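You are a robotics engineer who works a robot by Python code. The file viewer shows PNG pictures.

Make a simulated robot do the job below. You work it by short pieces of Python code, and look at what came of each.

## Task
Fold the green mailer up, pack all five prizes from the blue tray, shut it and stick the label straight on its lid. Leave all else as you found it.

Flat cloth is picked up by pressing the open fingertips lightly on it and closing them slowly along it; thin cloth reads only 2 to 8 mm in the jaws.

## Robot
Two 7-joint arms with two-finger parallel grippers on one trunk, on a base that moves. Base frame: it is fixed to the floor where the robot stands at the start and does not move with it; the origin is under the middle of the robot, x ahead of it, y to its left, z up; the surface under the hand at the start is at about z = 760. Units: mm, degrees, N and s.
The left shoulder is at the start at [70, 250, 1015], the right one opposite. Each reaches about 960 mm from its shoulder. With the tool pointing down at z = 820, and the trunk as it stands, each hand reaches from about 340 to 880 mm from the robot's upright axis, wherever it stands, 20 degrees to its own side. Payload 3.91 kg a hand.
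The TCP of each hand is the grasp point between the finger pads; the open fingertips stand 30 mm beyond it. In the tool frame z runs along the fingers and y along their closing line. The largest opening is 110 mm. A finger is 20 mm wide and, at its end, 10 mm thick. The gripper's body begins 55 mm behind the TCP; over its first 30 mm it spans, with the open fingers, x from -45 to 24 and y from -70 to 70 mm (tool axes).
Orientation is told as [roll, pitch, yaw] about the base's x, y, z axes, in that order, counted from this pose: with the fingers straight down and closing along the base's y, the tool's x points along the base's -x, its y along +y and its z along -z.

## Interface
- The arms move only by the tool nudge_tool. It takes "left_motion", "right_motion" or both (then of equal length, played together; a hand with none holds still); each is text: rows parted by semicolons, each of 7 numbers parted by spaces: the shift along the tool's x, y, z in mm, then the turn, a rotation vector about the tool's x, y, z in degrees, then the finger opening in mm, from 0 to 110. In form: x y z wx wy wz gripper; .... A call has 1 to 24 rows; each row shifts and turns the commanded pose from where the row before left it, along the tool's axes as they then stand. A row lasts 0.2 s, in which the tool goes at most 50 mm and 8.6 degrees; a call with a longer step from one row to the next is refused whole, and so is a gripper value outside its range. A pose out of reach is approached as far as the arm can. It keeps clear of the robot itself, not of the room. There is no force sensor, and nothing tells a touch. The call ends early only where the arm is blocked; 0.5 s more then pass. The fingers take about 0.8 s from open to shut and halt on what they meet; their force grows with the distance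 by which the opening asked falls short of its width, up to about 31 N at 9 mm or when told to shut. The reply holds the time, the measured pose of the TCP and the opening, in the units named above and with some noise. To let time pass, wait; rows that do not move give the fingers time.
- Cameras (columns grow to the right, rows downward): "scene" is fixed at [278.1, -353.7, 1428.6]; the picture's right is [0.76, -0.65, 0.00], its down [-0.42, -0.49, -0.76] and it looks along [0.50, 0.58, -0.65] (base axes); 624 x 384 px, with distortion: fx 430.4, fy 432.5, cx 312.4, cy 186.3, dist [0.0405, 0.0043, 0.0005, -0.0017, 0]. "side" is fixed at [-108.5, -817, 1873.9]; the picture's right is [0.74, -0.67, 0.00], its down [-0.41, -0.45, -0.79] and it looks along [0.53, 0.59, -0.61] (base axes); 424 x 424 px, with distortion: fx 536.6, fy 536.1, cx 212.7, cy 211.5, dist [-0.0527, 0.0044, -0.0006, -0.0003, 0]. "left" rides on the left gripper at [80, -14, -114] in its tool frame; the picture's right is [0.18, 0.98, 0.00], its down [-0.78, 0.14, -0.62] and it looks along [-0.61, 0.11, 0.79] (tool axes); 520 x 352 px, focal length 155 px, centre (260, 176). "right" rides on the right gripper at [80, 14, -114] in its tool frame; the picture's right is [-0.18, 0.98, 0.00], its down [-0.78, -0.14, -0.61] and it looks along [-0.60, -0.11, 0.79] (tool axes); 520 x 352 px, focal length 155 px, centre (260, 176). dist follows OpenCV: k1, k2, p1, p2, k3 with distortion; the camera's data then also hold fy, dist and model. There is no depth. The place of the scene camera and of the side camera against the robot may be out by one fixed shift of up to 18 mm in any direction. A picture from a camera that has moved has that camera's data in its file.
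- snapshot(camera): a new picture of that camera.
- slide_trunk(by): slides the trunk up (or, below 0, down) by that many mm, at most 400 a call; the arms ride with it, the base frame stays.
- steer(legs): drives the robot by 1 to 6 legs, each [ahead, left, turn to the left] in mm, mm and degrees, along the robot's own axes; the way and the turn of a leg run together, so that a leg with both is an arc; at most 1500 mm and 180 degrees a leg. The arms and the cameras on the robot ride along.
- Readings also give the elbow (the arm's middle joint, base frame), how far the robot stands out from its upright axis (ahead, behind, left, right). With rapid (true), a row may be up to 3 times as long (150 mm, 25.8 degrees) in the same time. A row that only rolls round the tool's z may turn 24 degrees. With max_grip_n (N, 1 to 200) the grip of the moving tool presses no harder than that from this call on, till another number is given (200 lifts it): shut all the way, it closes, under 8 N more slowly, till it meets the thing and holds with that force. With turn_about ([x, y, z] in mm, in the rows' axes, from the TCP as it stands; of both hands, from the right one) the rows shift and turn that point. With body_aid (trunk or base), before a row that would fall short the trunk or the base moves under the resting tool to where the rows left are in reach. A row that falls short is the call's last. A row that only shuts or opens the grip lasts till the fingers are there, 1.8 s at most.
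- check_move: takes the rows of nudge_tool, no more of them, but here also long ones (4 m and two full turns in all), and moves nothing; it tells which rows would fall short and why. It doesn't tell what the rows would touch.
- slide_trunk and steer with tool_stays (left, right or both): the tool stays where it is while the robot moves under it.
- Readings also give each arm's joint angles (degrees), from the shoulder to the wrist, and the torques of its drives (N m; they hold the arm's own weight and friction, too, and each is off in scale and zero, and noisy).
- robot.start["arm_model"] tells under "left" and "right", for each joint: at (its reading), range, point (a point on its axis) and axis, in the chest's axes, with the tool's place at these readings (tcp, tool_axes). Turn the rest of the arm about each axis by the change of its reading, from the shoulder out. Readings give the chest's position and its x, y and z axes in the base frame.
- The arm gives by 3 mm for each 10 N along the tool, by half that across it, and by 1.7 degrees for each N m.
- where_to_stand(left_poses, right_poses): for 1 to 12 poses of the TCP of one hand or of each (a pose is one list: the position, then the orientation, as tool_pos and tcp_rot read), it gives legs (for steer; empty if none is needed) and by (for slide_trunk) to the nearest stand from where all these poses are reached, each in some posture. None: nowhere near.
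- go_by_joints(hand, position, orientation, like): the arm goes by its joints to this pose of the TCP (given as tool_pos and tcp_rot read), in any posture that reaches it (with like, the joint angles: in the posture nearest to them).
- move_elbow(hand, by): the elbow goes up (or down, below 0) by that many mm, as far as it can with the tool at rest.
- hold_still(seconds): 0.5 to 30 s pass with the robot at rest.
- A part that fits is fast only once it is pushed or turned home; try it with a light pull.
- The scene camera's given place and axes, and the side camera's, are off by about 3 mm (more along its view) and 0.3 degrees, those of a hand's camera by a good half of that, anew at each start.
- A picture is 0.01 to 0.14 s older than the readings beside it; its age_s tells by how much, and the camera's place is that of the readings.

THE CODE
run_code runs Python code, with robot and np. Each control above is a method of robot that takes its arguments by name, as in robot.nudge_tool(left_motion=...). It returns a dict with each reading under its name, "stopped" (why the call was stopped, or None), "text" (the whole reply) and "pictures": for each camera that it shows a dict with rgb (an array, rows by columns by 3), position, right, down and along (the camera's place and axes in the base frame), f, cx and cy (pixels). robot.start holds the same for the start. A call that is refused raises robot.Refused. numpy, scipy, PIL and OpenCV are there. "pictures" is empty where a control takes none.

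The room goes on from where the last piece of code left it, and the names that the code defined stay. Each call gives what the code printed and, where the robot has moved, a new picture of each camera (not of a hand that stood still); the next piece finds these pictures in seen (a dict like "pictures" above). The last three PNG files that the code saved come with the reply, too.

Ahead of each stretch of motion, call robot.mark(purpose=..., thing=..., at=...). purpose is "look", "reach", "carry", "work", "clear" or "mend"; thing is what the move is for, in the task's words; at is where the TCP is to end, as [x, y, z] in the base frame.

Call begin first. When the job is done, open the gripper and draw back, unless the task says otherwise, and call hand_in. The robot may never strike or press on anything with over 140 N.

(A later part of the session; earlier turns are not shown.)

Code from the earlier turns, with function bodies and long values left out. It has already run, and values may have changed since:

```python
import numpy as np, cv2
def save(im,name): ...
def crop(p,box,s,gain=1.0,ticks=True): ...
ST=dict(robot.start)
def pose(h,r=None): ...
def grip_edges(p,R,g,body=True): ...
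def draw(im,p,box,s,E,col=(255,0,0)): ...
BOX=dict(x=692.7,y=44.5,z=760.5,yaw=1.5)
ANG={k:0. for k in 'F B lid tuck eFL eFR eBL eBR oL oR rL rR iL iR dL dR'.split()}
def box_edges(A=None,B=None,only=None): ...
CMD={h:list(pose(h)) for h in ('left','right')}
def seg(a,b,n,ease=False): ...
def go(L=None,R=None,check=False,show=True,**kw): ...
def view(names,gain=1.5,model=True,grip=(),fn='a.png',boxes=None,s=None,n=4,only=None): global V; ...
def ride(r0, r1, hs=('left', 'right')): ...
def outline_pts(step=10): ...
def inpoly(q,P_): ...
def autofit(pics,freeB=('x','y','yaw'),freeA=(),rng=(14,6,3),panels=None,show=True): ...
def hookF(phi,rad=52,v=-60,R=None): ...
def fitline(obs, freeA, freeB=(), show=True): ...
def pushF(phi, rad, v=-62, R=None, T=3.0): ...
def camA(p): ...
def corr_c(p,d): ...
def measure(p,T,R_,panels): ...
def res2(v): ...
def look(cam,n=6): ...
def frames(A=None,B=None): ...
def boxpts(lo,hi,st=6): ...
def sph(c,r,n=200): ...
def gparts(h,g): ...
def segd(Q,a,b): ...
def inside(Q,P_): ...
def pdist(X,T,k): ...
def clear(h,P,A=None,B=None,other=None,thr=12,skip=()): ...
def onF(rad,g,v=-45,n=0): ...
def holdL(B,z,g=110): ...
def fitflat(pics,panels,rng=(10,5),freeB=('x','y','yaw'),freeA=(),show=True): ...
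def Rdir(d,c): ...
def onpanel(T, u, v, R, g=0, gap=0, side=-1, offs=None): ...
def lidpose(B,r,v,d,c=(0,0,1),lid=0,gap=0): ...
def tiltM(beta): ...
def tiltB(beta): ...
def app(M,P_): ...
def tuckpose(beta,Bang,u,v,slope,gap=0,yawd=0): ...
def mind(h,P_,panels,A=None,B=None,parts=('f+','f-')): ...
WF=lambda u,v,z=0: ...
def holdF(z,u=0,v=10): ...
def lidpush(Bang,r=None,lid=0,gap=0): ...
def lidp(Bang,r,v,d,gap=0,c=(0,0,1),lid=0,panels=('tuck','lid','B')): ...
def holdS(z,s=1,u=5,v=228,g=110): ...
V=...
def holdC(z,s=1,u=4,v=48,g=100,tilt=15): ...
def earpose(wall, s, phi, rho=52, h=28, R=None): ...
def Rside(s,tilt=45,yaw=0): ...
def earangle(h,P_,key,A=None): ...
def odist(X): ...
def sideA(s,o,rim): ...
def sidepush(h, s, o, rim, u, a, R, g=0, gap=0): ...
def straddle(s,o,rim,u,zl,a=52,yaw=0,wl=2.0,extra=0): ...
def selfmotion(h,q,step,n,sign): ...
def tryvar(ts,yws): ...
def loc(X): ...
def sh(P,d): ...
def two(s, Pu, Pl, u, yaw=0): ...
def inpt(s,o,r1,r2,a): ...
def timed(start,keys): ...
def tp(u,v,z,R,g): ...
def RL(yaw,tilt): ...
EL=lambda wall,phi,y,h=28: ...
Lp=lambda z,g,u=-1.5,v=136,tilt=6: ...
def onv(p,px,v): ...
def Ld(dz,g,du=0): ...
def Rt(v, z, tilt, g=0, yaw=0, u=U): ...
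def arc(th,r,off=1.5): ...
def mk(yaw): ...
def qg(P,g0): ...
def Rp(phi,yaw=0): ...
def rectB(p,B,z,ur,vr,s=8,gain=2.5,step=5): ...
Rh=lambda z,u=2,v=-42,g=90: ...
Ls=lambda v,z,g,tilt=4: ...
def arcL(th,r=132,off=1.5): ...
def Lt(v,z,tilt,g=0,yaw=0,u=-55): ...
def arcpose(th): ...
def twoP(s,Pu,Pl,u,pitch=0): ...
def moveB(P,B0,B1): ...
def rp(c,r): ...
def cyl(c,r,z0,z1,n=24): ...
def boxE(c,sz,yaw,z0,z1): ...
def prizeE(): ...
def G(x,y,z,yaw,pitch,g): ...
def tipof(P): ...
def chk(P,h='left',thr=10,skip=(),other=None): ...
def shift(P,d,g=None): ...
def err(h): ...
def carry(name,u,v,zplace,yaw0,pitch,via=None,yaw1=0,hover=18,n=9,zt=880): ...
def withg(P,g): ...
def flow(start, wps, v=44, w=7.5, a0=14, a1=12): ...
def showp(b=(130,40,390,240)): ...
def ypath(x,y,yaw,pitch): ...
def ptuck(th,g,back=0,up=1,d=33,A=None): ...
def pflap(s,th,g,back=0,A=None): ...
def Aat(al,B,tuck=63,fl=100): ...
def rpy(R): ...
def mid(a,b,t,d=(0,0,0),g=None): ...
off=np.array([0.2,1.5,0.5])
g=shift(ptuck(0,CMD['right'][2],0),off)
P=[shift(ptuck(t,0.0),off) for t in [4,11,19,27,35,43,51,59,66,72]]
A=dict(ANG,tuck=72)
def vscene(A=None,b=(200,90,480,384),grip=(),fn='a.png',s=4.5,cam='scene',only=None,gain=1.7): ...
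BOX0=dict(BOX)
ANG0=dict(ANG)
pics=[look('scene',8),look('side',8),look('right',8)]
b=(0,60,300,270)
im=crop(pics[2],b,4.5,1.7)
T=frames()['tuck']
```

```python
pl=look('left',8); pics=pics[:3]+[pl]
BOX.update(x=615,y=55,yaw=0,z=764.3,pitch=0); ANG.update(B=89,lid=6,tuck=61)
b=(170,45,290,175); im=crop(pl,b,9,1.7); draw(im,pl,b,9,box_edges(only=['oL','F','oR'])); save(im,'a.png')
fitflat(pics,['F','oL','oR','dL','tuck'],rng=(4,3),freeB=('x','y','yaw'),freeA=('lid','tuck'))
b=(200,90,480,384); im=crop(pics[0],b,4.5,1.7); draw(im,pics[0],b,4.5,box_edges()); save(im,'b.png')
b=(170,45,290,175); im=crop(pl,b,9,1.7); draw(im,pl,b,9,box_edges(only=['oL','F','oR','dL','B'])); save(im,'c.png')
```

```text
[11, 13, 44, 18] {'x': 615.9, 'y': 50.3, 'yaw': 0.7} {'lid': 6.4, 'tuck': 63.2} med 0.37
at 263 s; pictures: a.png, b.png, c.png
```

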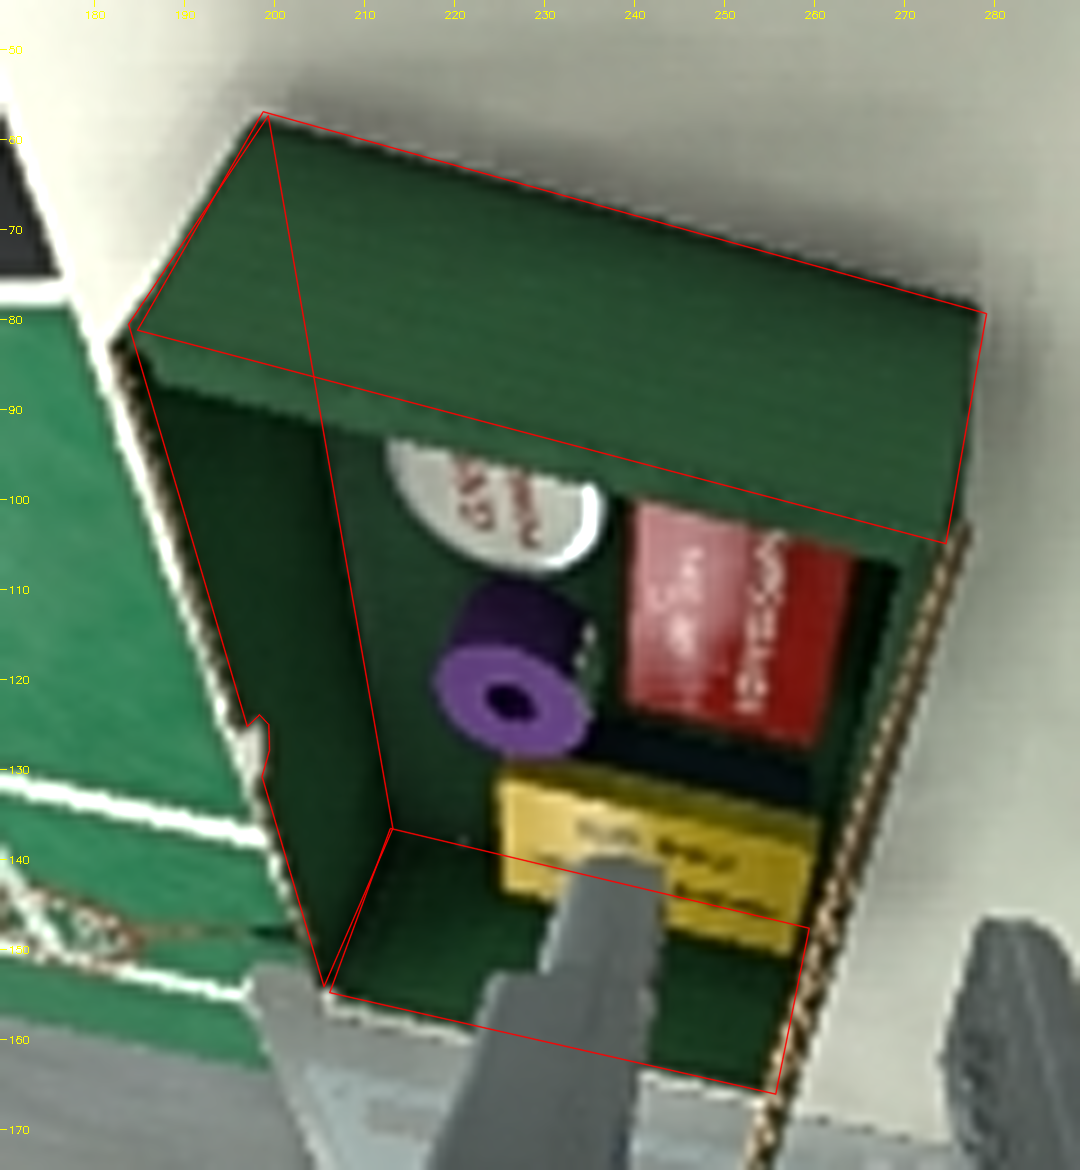

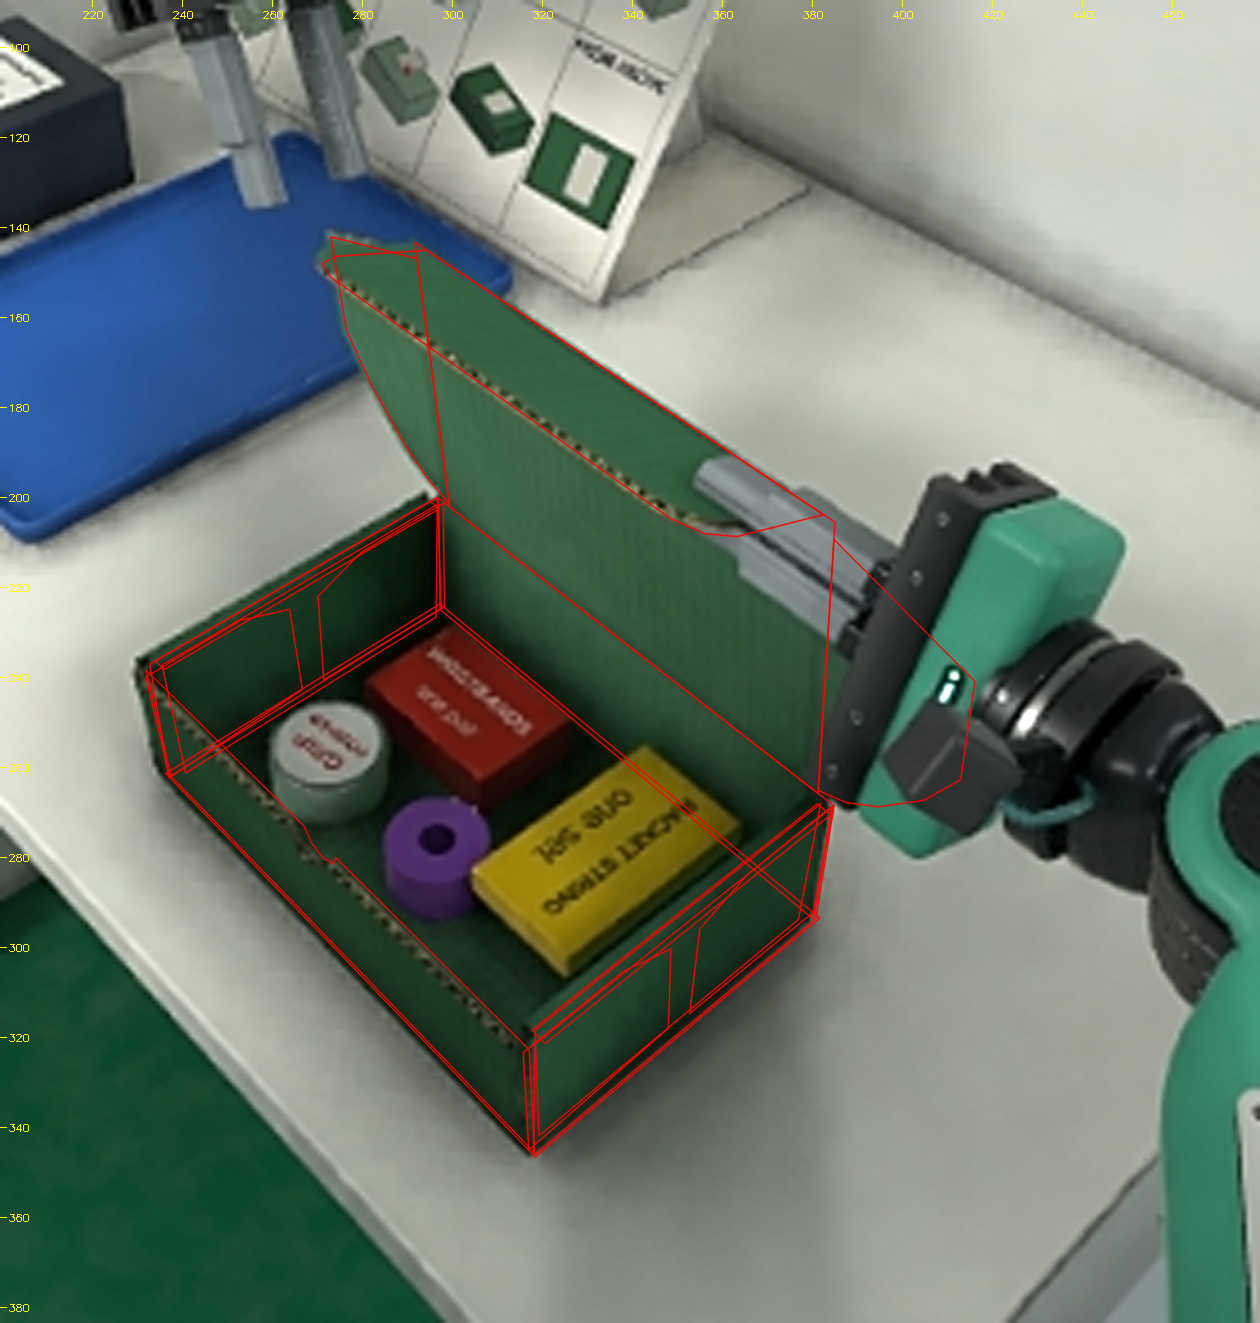

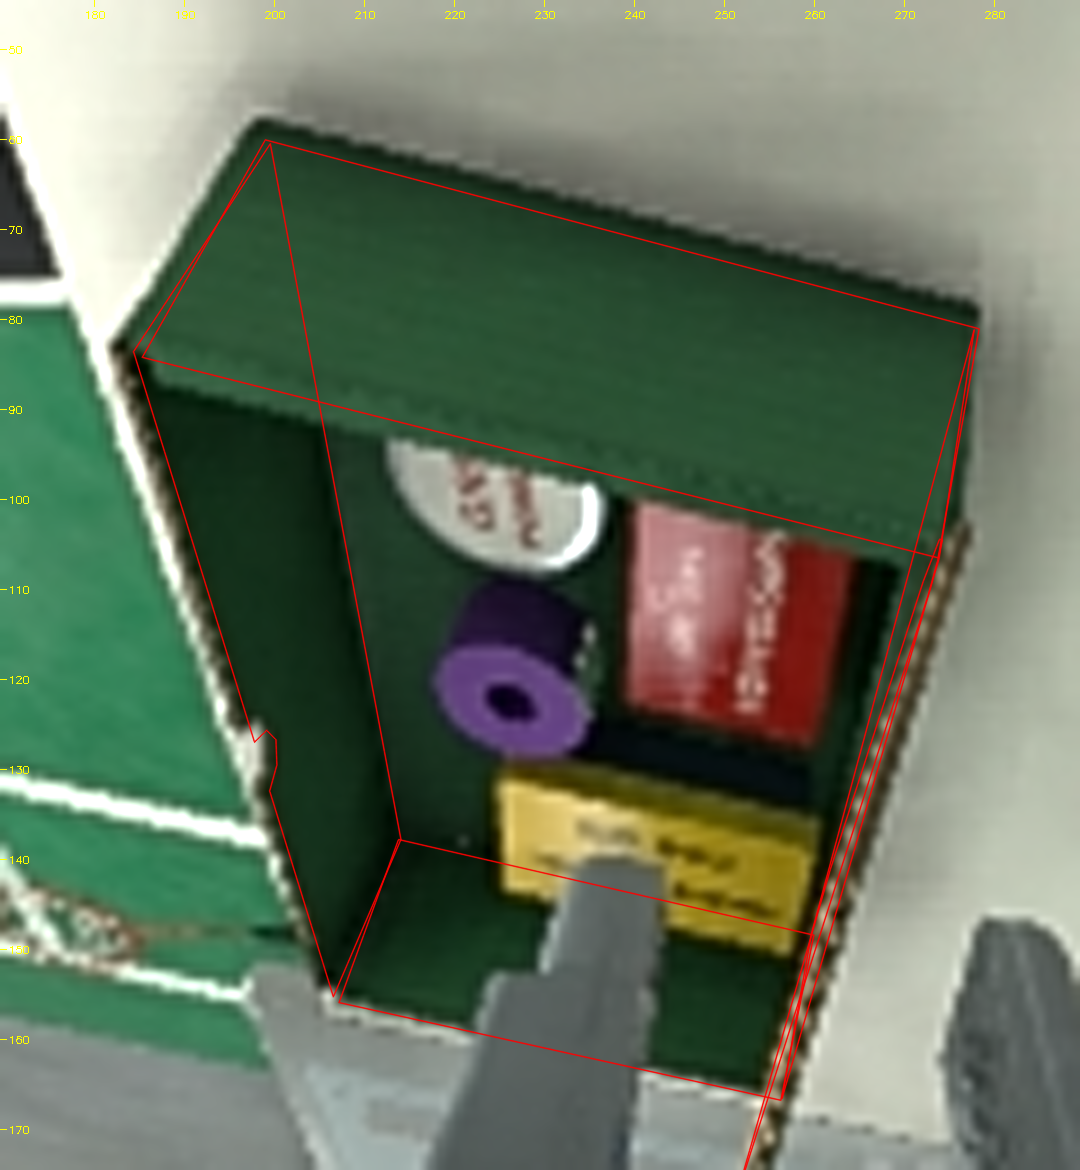

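```python
BOX1=dict(BOX0,x=614.5,y=53.3,yaw=0.3); ANG1=dict(ANG0,B=89,lid=6,tuck=62,F=86.6)
BOX.update(BOX0); BOX['pitch']=0; ANG.update(ANG0)
TK=lambda t,g=0.0,back=0: shift(ptuck(t,g,back),off)
P=[TK(t) for t in [77,85,93,101,109,117,125,132,136]]
PB=[TK(t) for t in [132,124,116,108,100,92,84,77,73]]
PO=[TK(73,30.0),TK(73,30.0,20),TK(73,30.0,42)]
BOX.update(BOX1); ANG.update(ANG1)
robot.mark(purpose='work',thing='fold the tuck flap of the mailer lid',at=P[-1][0].round().tolist())
go(R=P); print(ST['right_joint torques'])
vscene(dict(ANG,tuck=126))
view(['right'],fn='b.png',model=False)
```

```text
t 264.6 stopped None
 l [681.5, 251.6, 1002.0] [-5.2, -28.1, -87.2] g34.7 q[95, 54, -99, 91, 119, -72, -58] err [-2.2  1.  -1.6] [-0.2  0.1  0.1]
 r [659.2, -58.3, 967.0] [90.0, -40.8, 0.5] g1.7 q[32, 24, -33, 90, 119, -60, -24] err [-0.  -1.5 -0.2] [-0.   0.7  0.3]
[19.02, 4.08, 6.68, 8.43, 0.7, 0.53, -0.39]
at 265 s; pictures: scene, right, side, a.png, b.png
```

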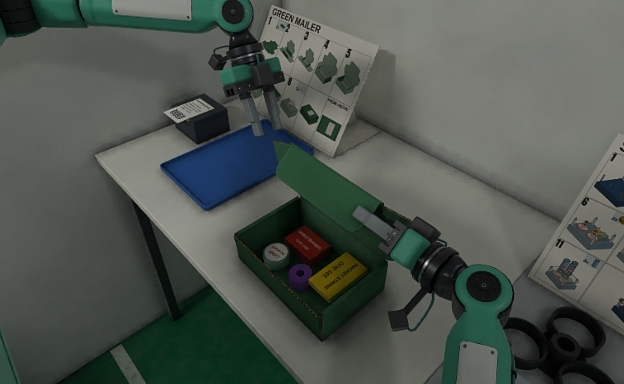

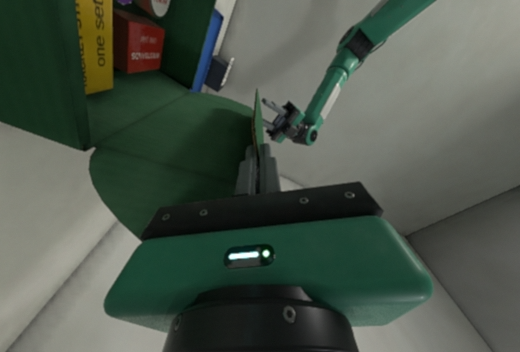

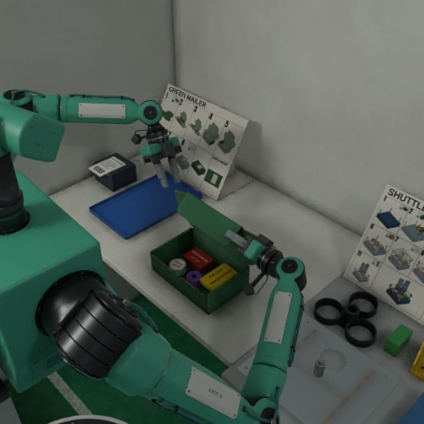

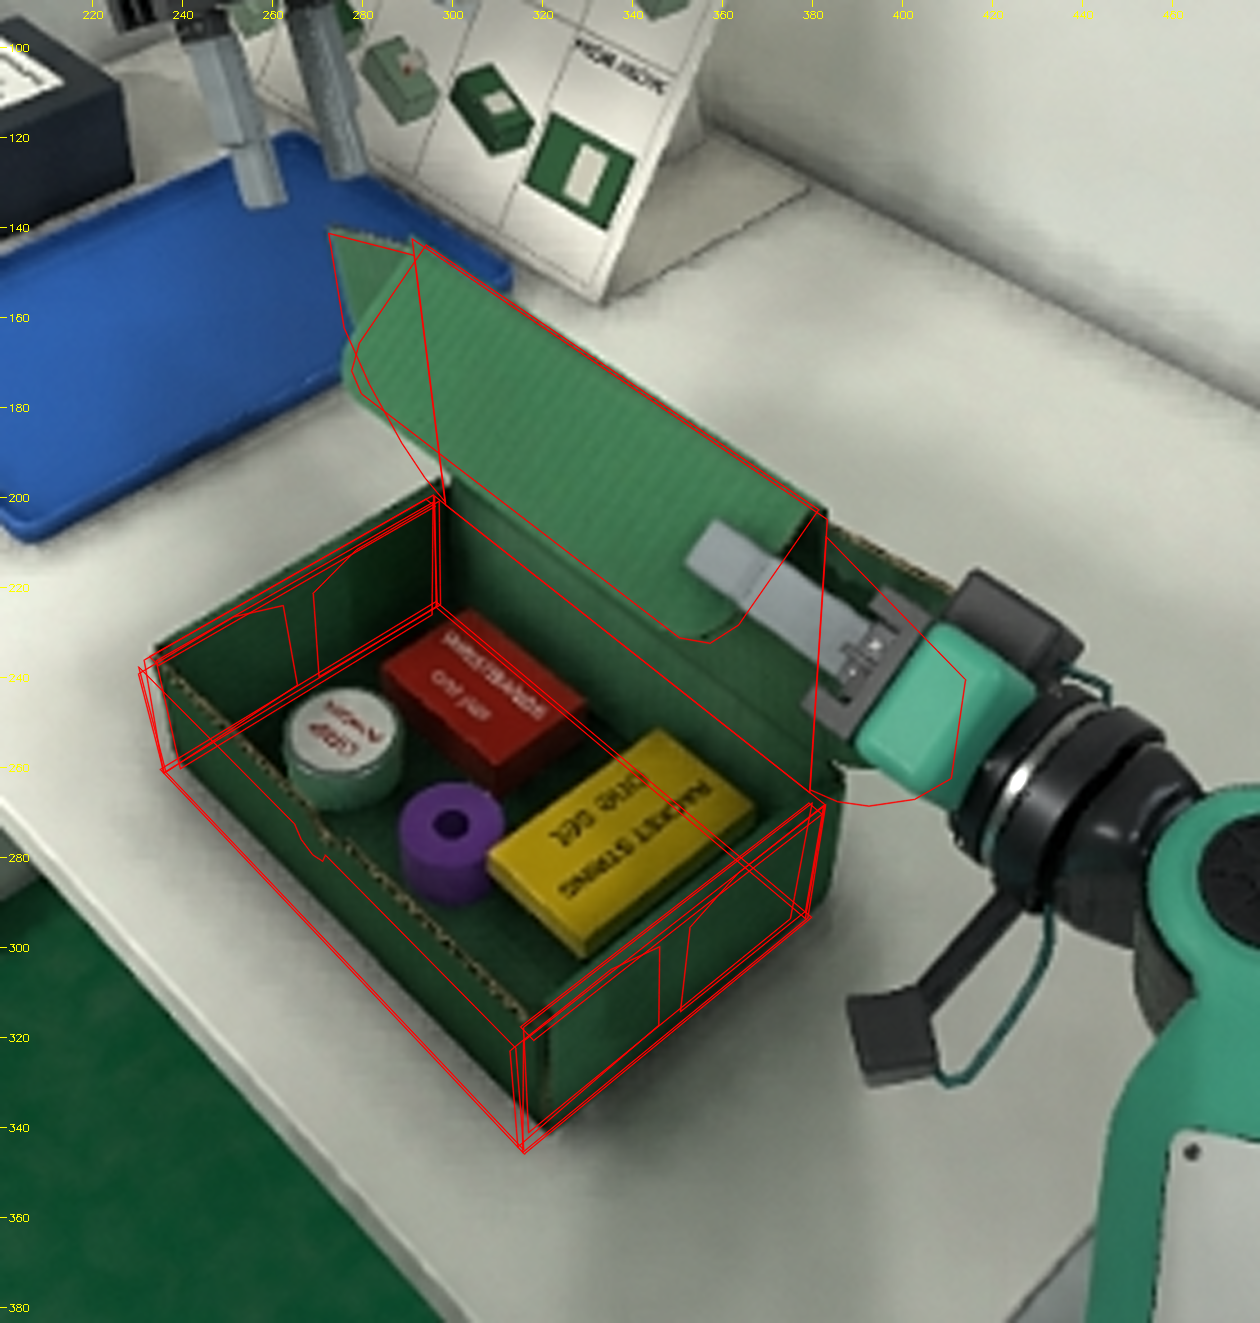

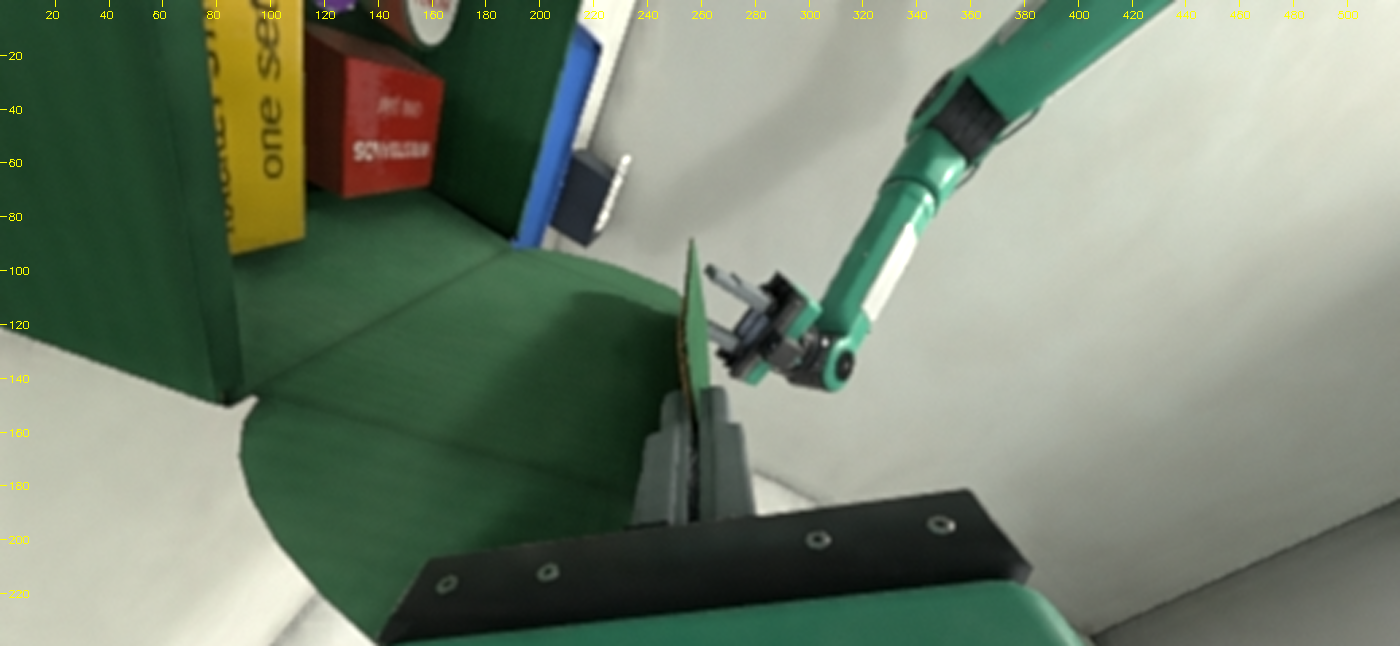

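```python
robot.mark(purpose='clear',thing='tuck flap of the mailer lid',at=PO[-1][0].round().tolist())
go(R=PB[:-2]+[PB[-2],[PB[-1][0],PB[-1][1],0.0],PO[0]]); print(ST['right_joint torques'])
vscene(dict(ANG,tuck=62))
view(['right'],fn='b.png',model=False)
```

```text
t 266.9 stopped None
 l [681.4, 251.4, 1002.1] [-5.2, -28.1, -87.2] g34.7 q[95, 54, -99, 91, 119, -72, -58] err [-2.3  0.8 -1.5] [-0.2  0.1  0.1]
 r [651.4, -59.3, 1000.6] [89.7, 21.5, 0.4] g29.8 q[39, 31, -43, 95, 127, -52, 39] err [-1.8 -2.5 -0.5] [-0.3  0.   0.3]
[19.58, 4.92, 7.83, 6.66, 0.79, 0.26, -0.12]
at 267 s; pictures: scene, right, side, a.png, b.png
```

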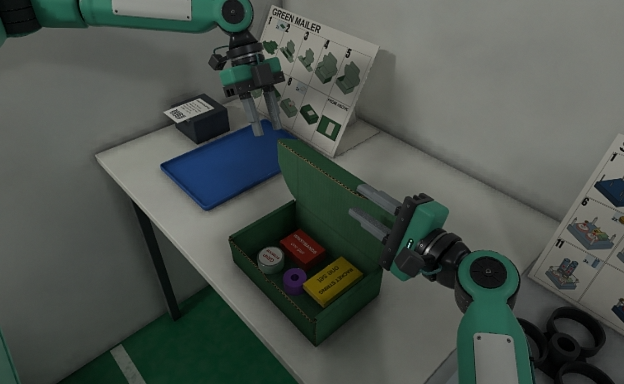

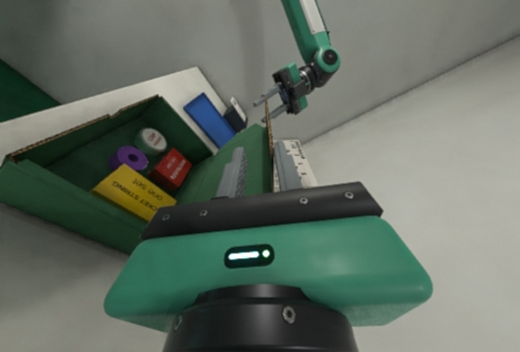

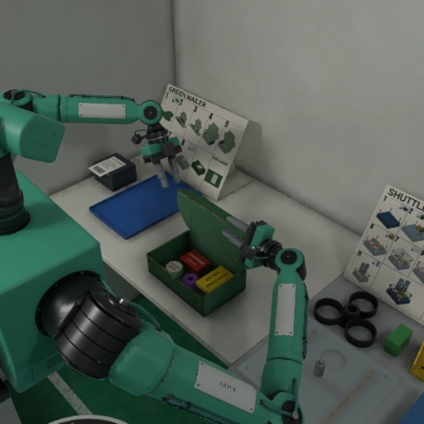

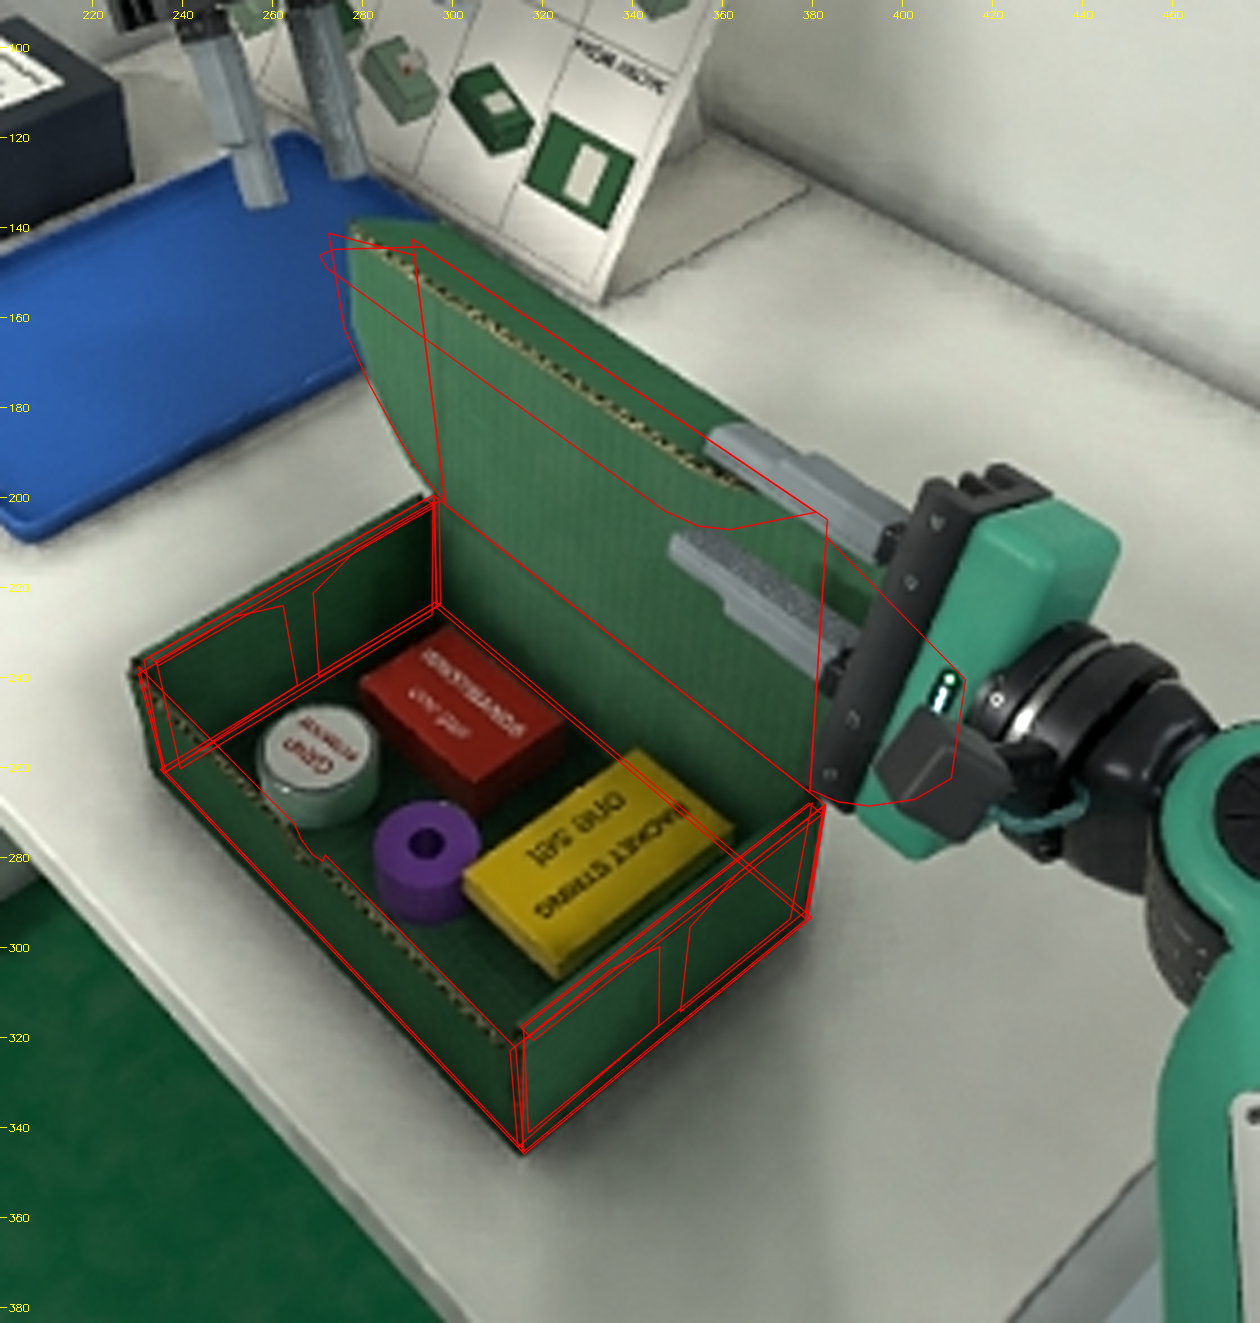

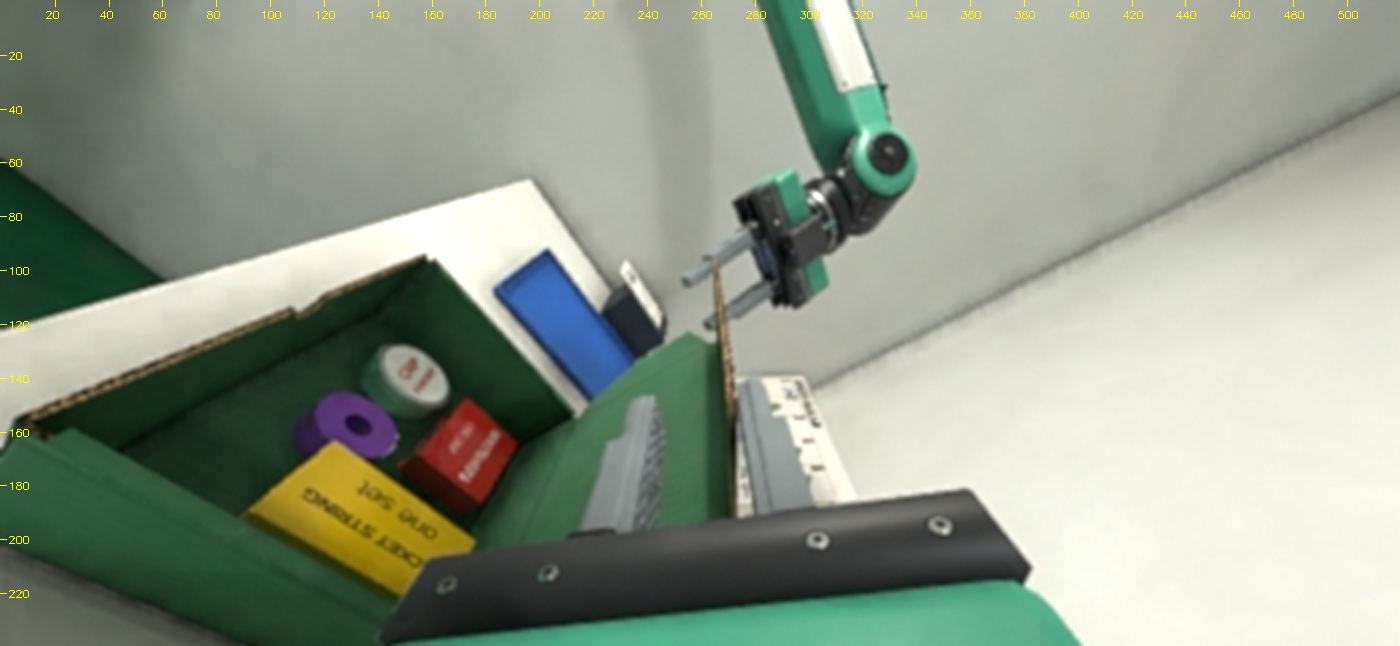

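```python
BOX.update(x=612.7,y=54.2,yaw=0.5); ANG.update(B=85.5,lid=2.5,tuck=57)
r0=CMD['right']; nrm=-frames()['tuck'][:3,2]
eR=pflap(-1,0,32,38); eL=pflap(1,0,CMD['left'][2],38)
w1=shift(r0,nrm*7+np.array([0,-12,0])); w2=shift(r0,nrm*10+np.array([0,-44,0]))
PR=withg(flow(r0,[w1,w2,mid(w2,eR,0.5,(0,-18,14)),mid(w2,eR,0.85,(0,-8,12)),eR]),r0[2])
PL=seg(CMD['left'],eL,4,ease=True)
chk(PR,'right',thr=12); chk(PL,'left',thr=12)
r=go(L=PL,R=PR,check=True)
```

```text
20 rows [(1, 'f+-tuck -1')]
4 rows []
20 rows: every row is in reach
at 267 s; pictures: scene, side
```

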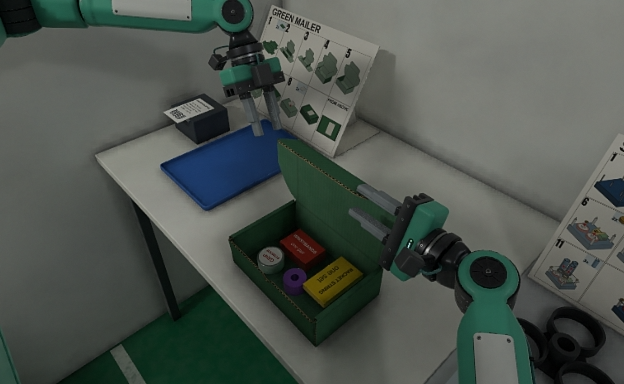

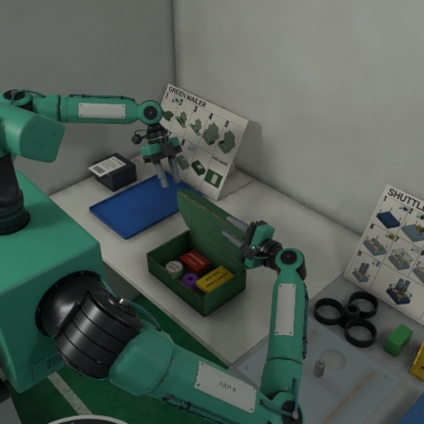

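```python
robot.mark(purpose='reach',thing='dust flaps of the mailer lid',at=eR[0].round().tolist())
go(L=[CMD['left']]*8+PL,R=PR)
view(['right','left'],boxes={'left':(130,30,390,210),'right':(130,30,390,210)},n=6)
vscene(fn='b.png',grip=('left','right'))
print(ST['left_elbow'],ST['right_elbow'])
```

```text
t 271.3 stopped None
 l [701.7, 247.0, 1002.2] [-2.6, -28.1, -88.4] g34.7 q[94, 53, -99, 88, 118, -71, -59] err [-0.8  0.1  1.7] [-0.1  0.3 -0.1]
 r [705.6, -140.1, 1000.9] [2.4, -28.2, 89.4] g29.8 q[64, 32, -54, 89, 87, -90, -40] err [-0.2 -3.2  0.4] [0.2 0.1 0. ]
[388.4, 536.6, 1202.5] [448.5, -470.0, 1048.8]
at 271 s; pictures: scene, right, left, side, a.png, b.png
```

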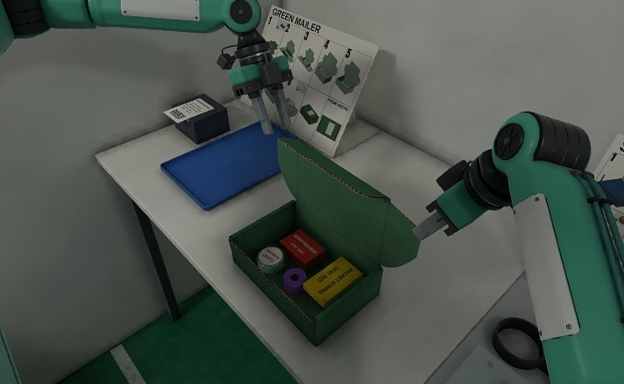

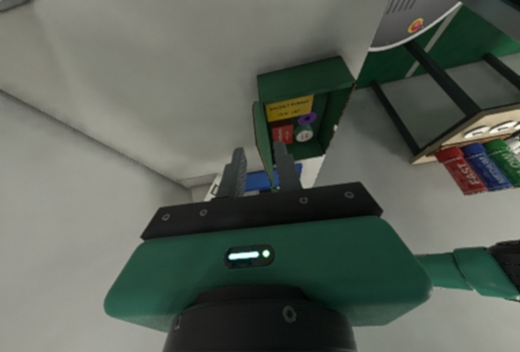

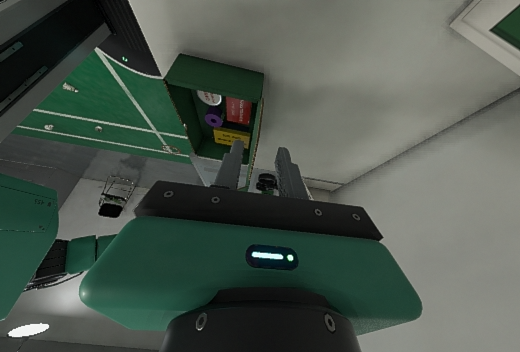

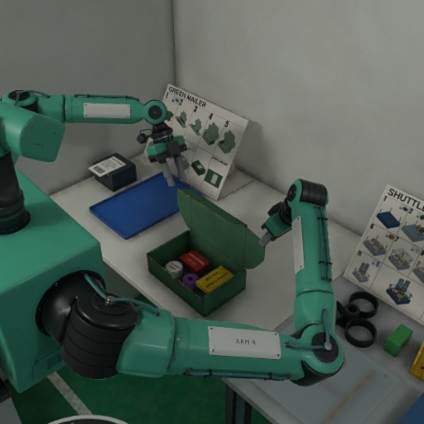

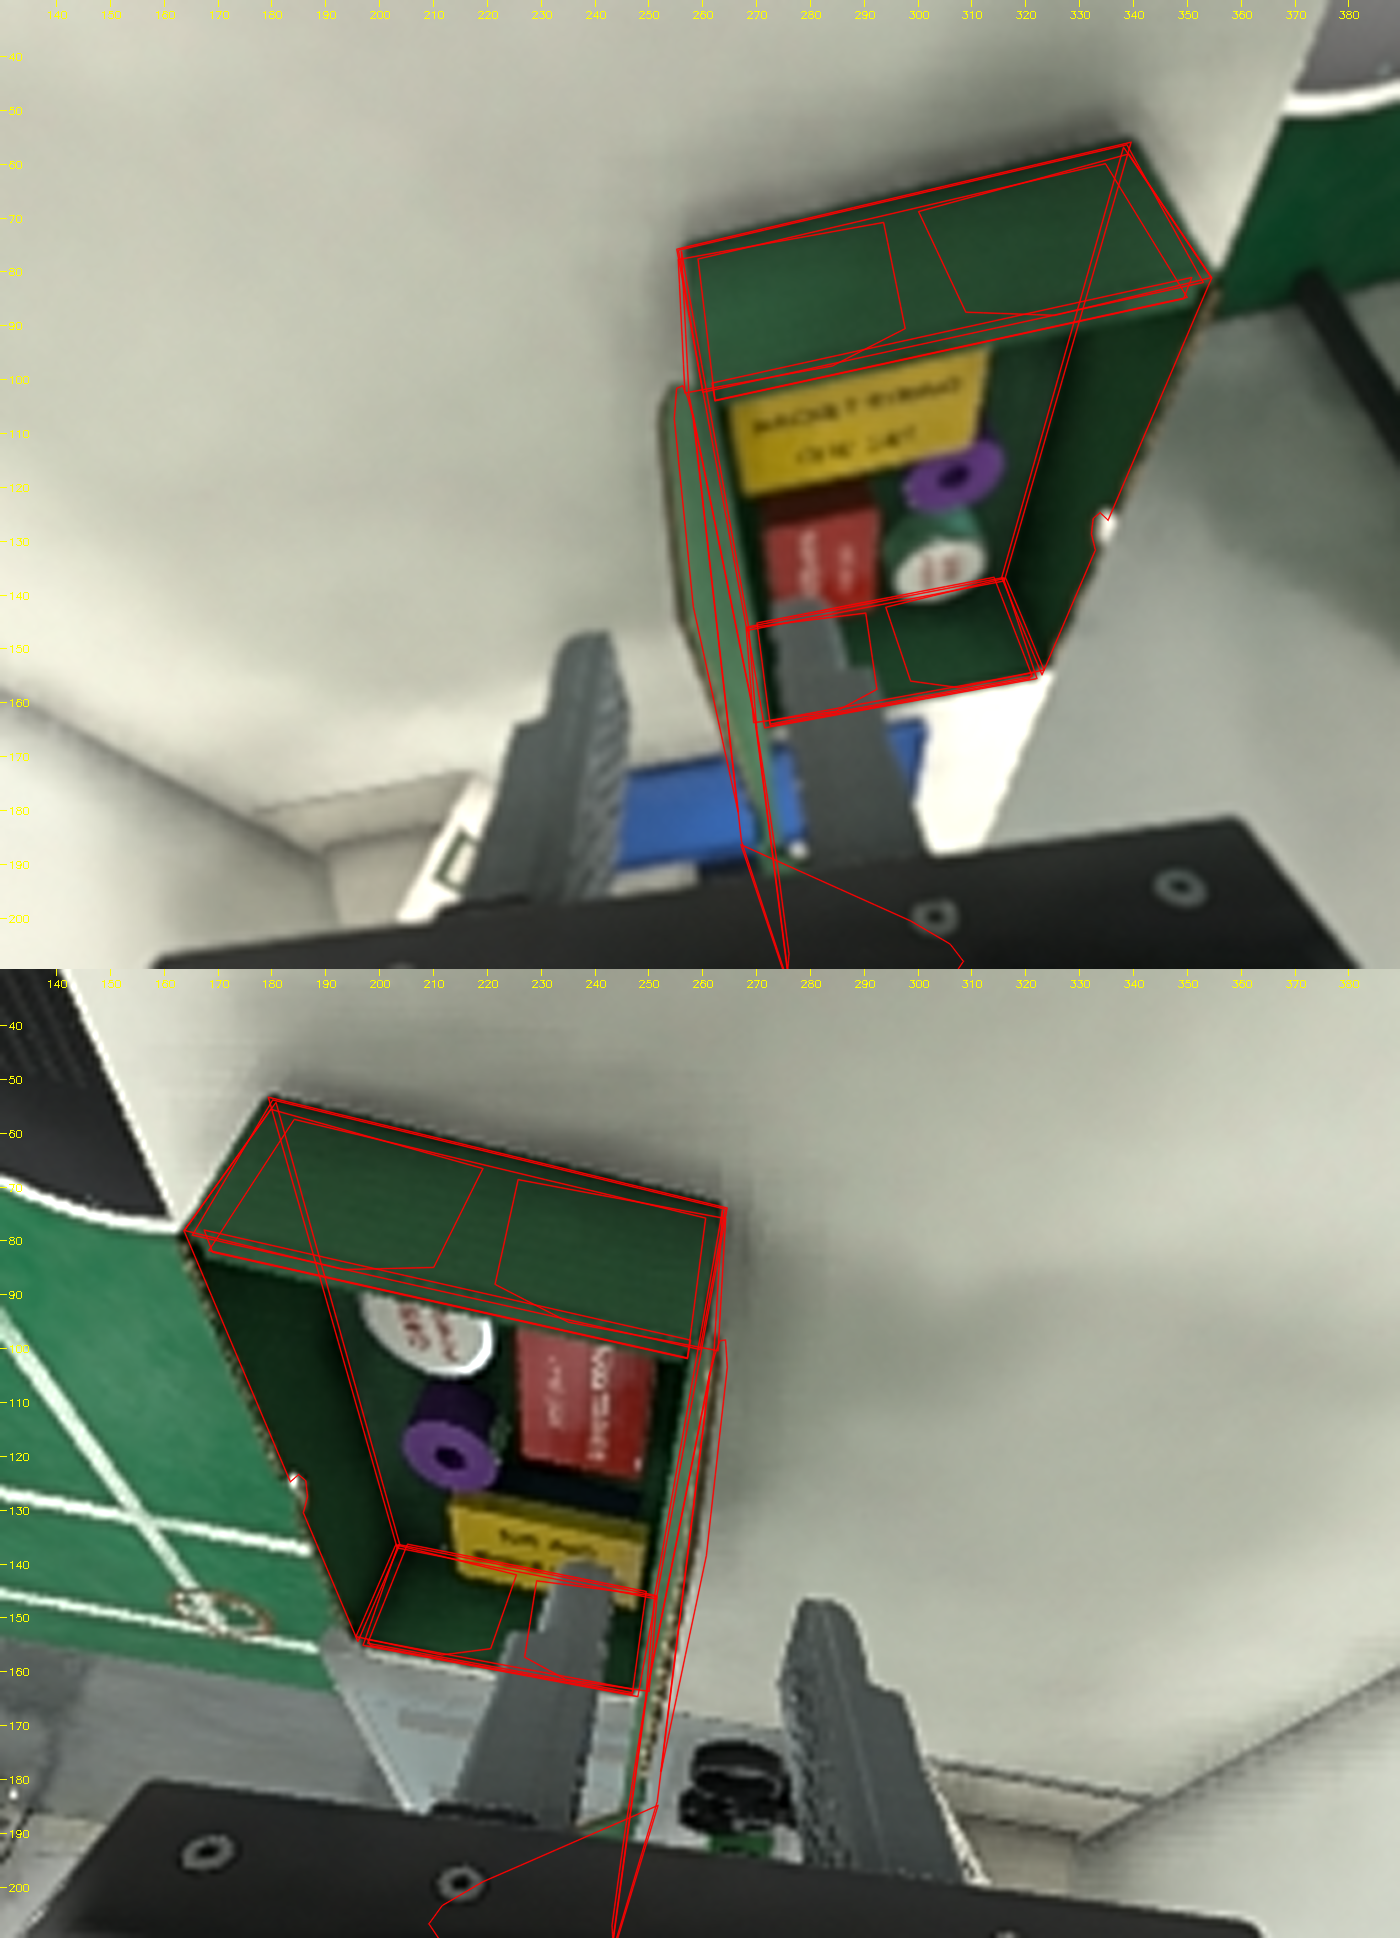

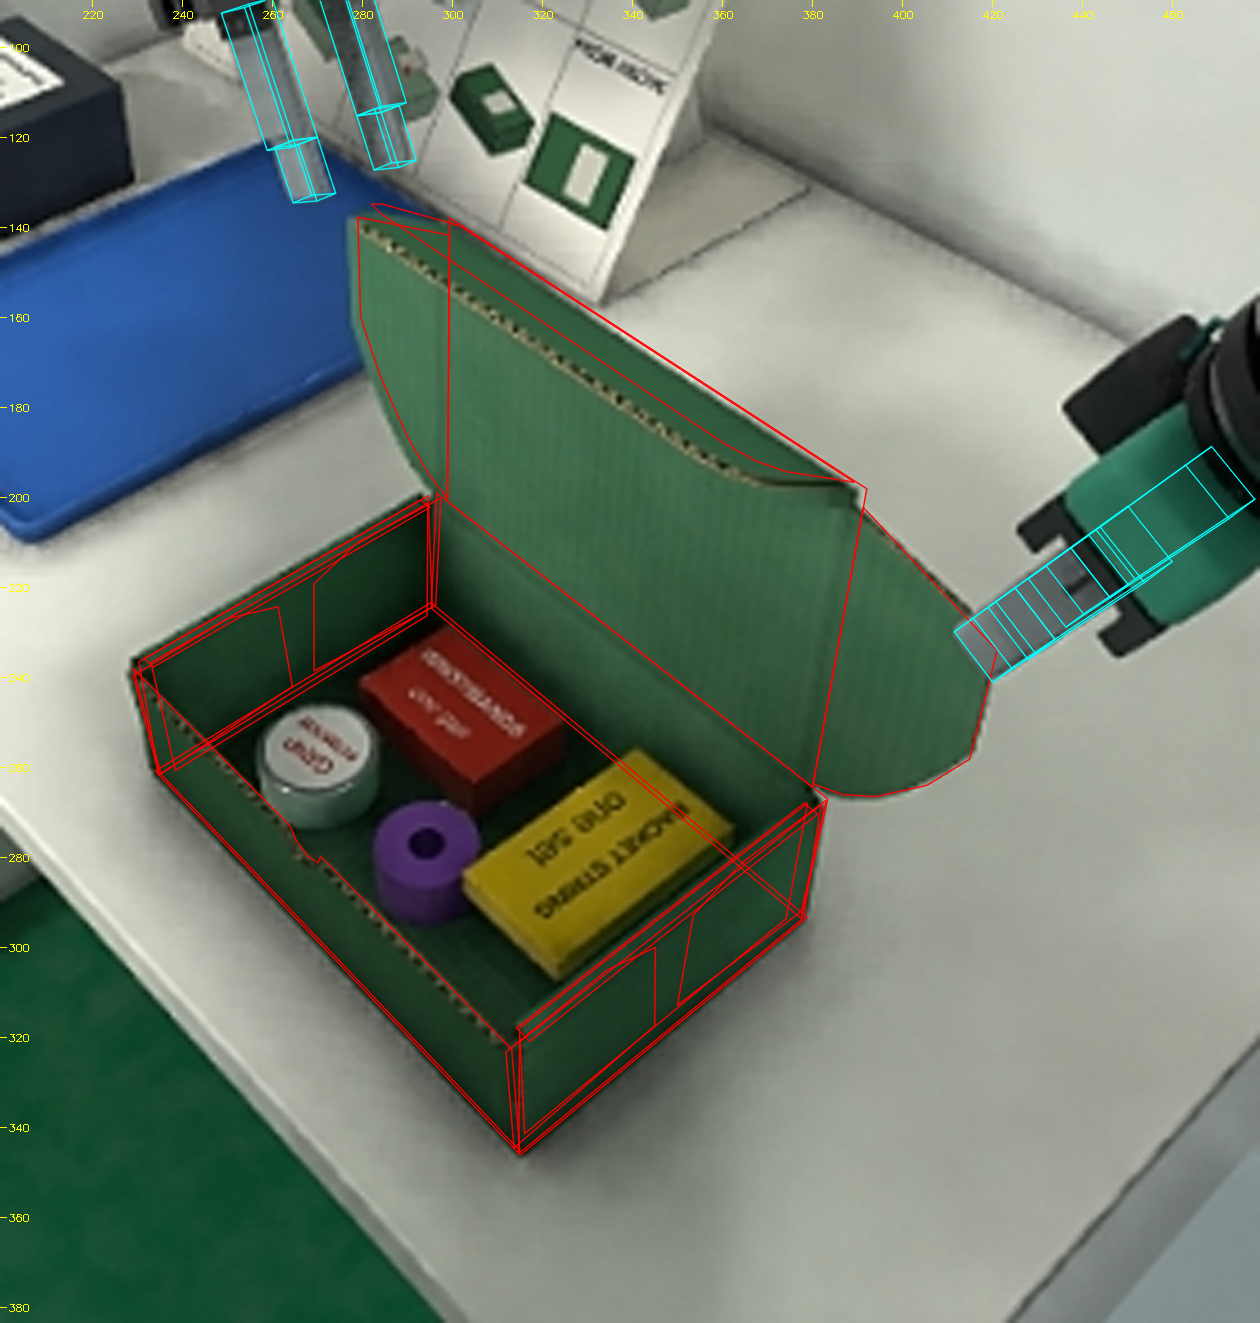

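```python
pL,pR,pS=look('left',8),look('right',8),look('scene',8)
a=crop(pL,(235,90,285,195),11,1.5); b=crop(pR,(235,90,285,195),11,1.5); save(np.hstack([a,b]),'a.png')
save(crop(pS,(270,125,430,275),8,1.7),'b.png')
```

```text
at 271 s; pictures: a.png, b.png
```

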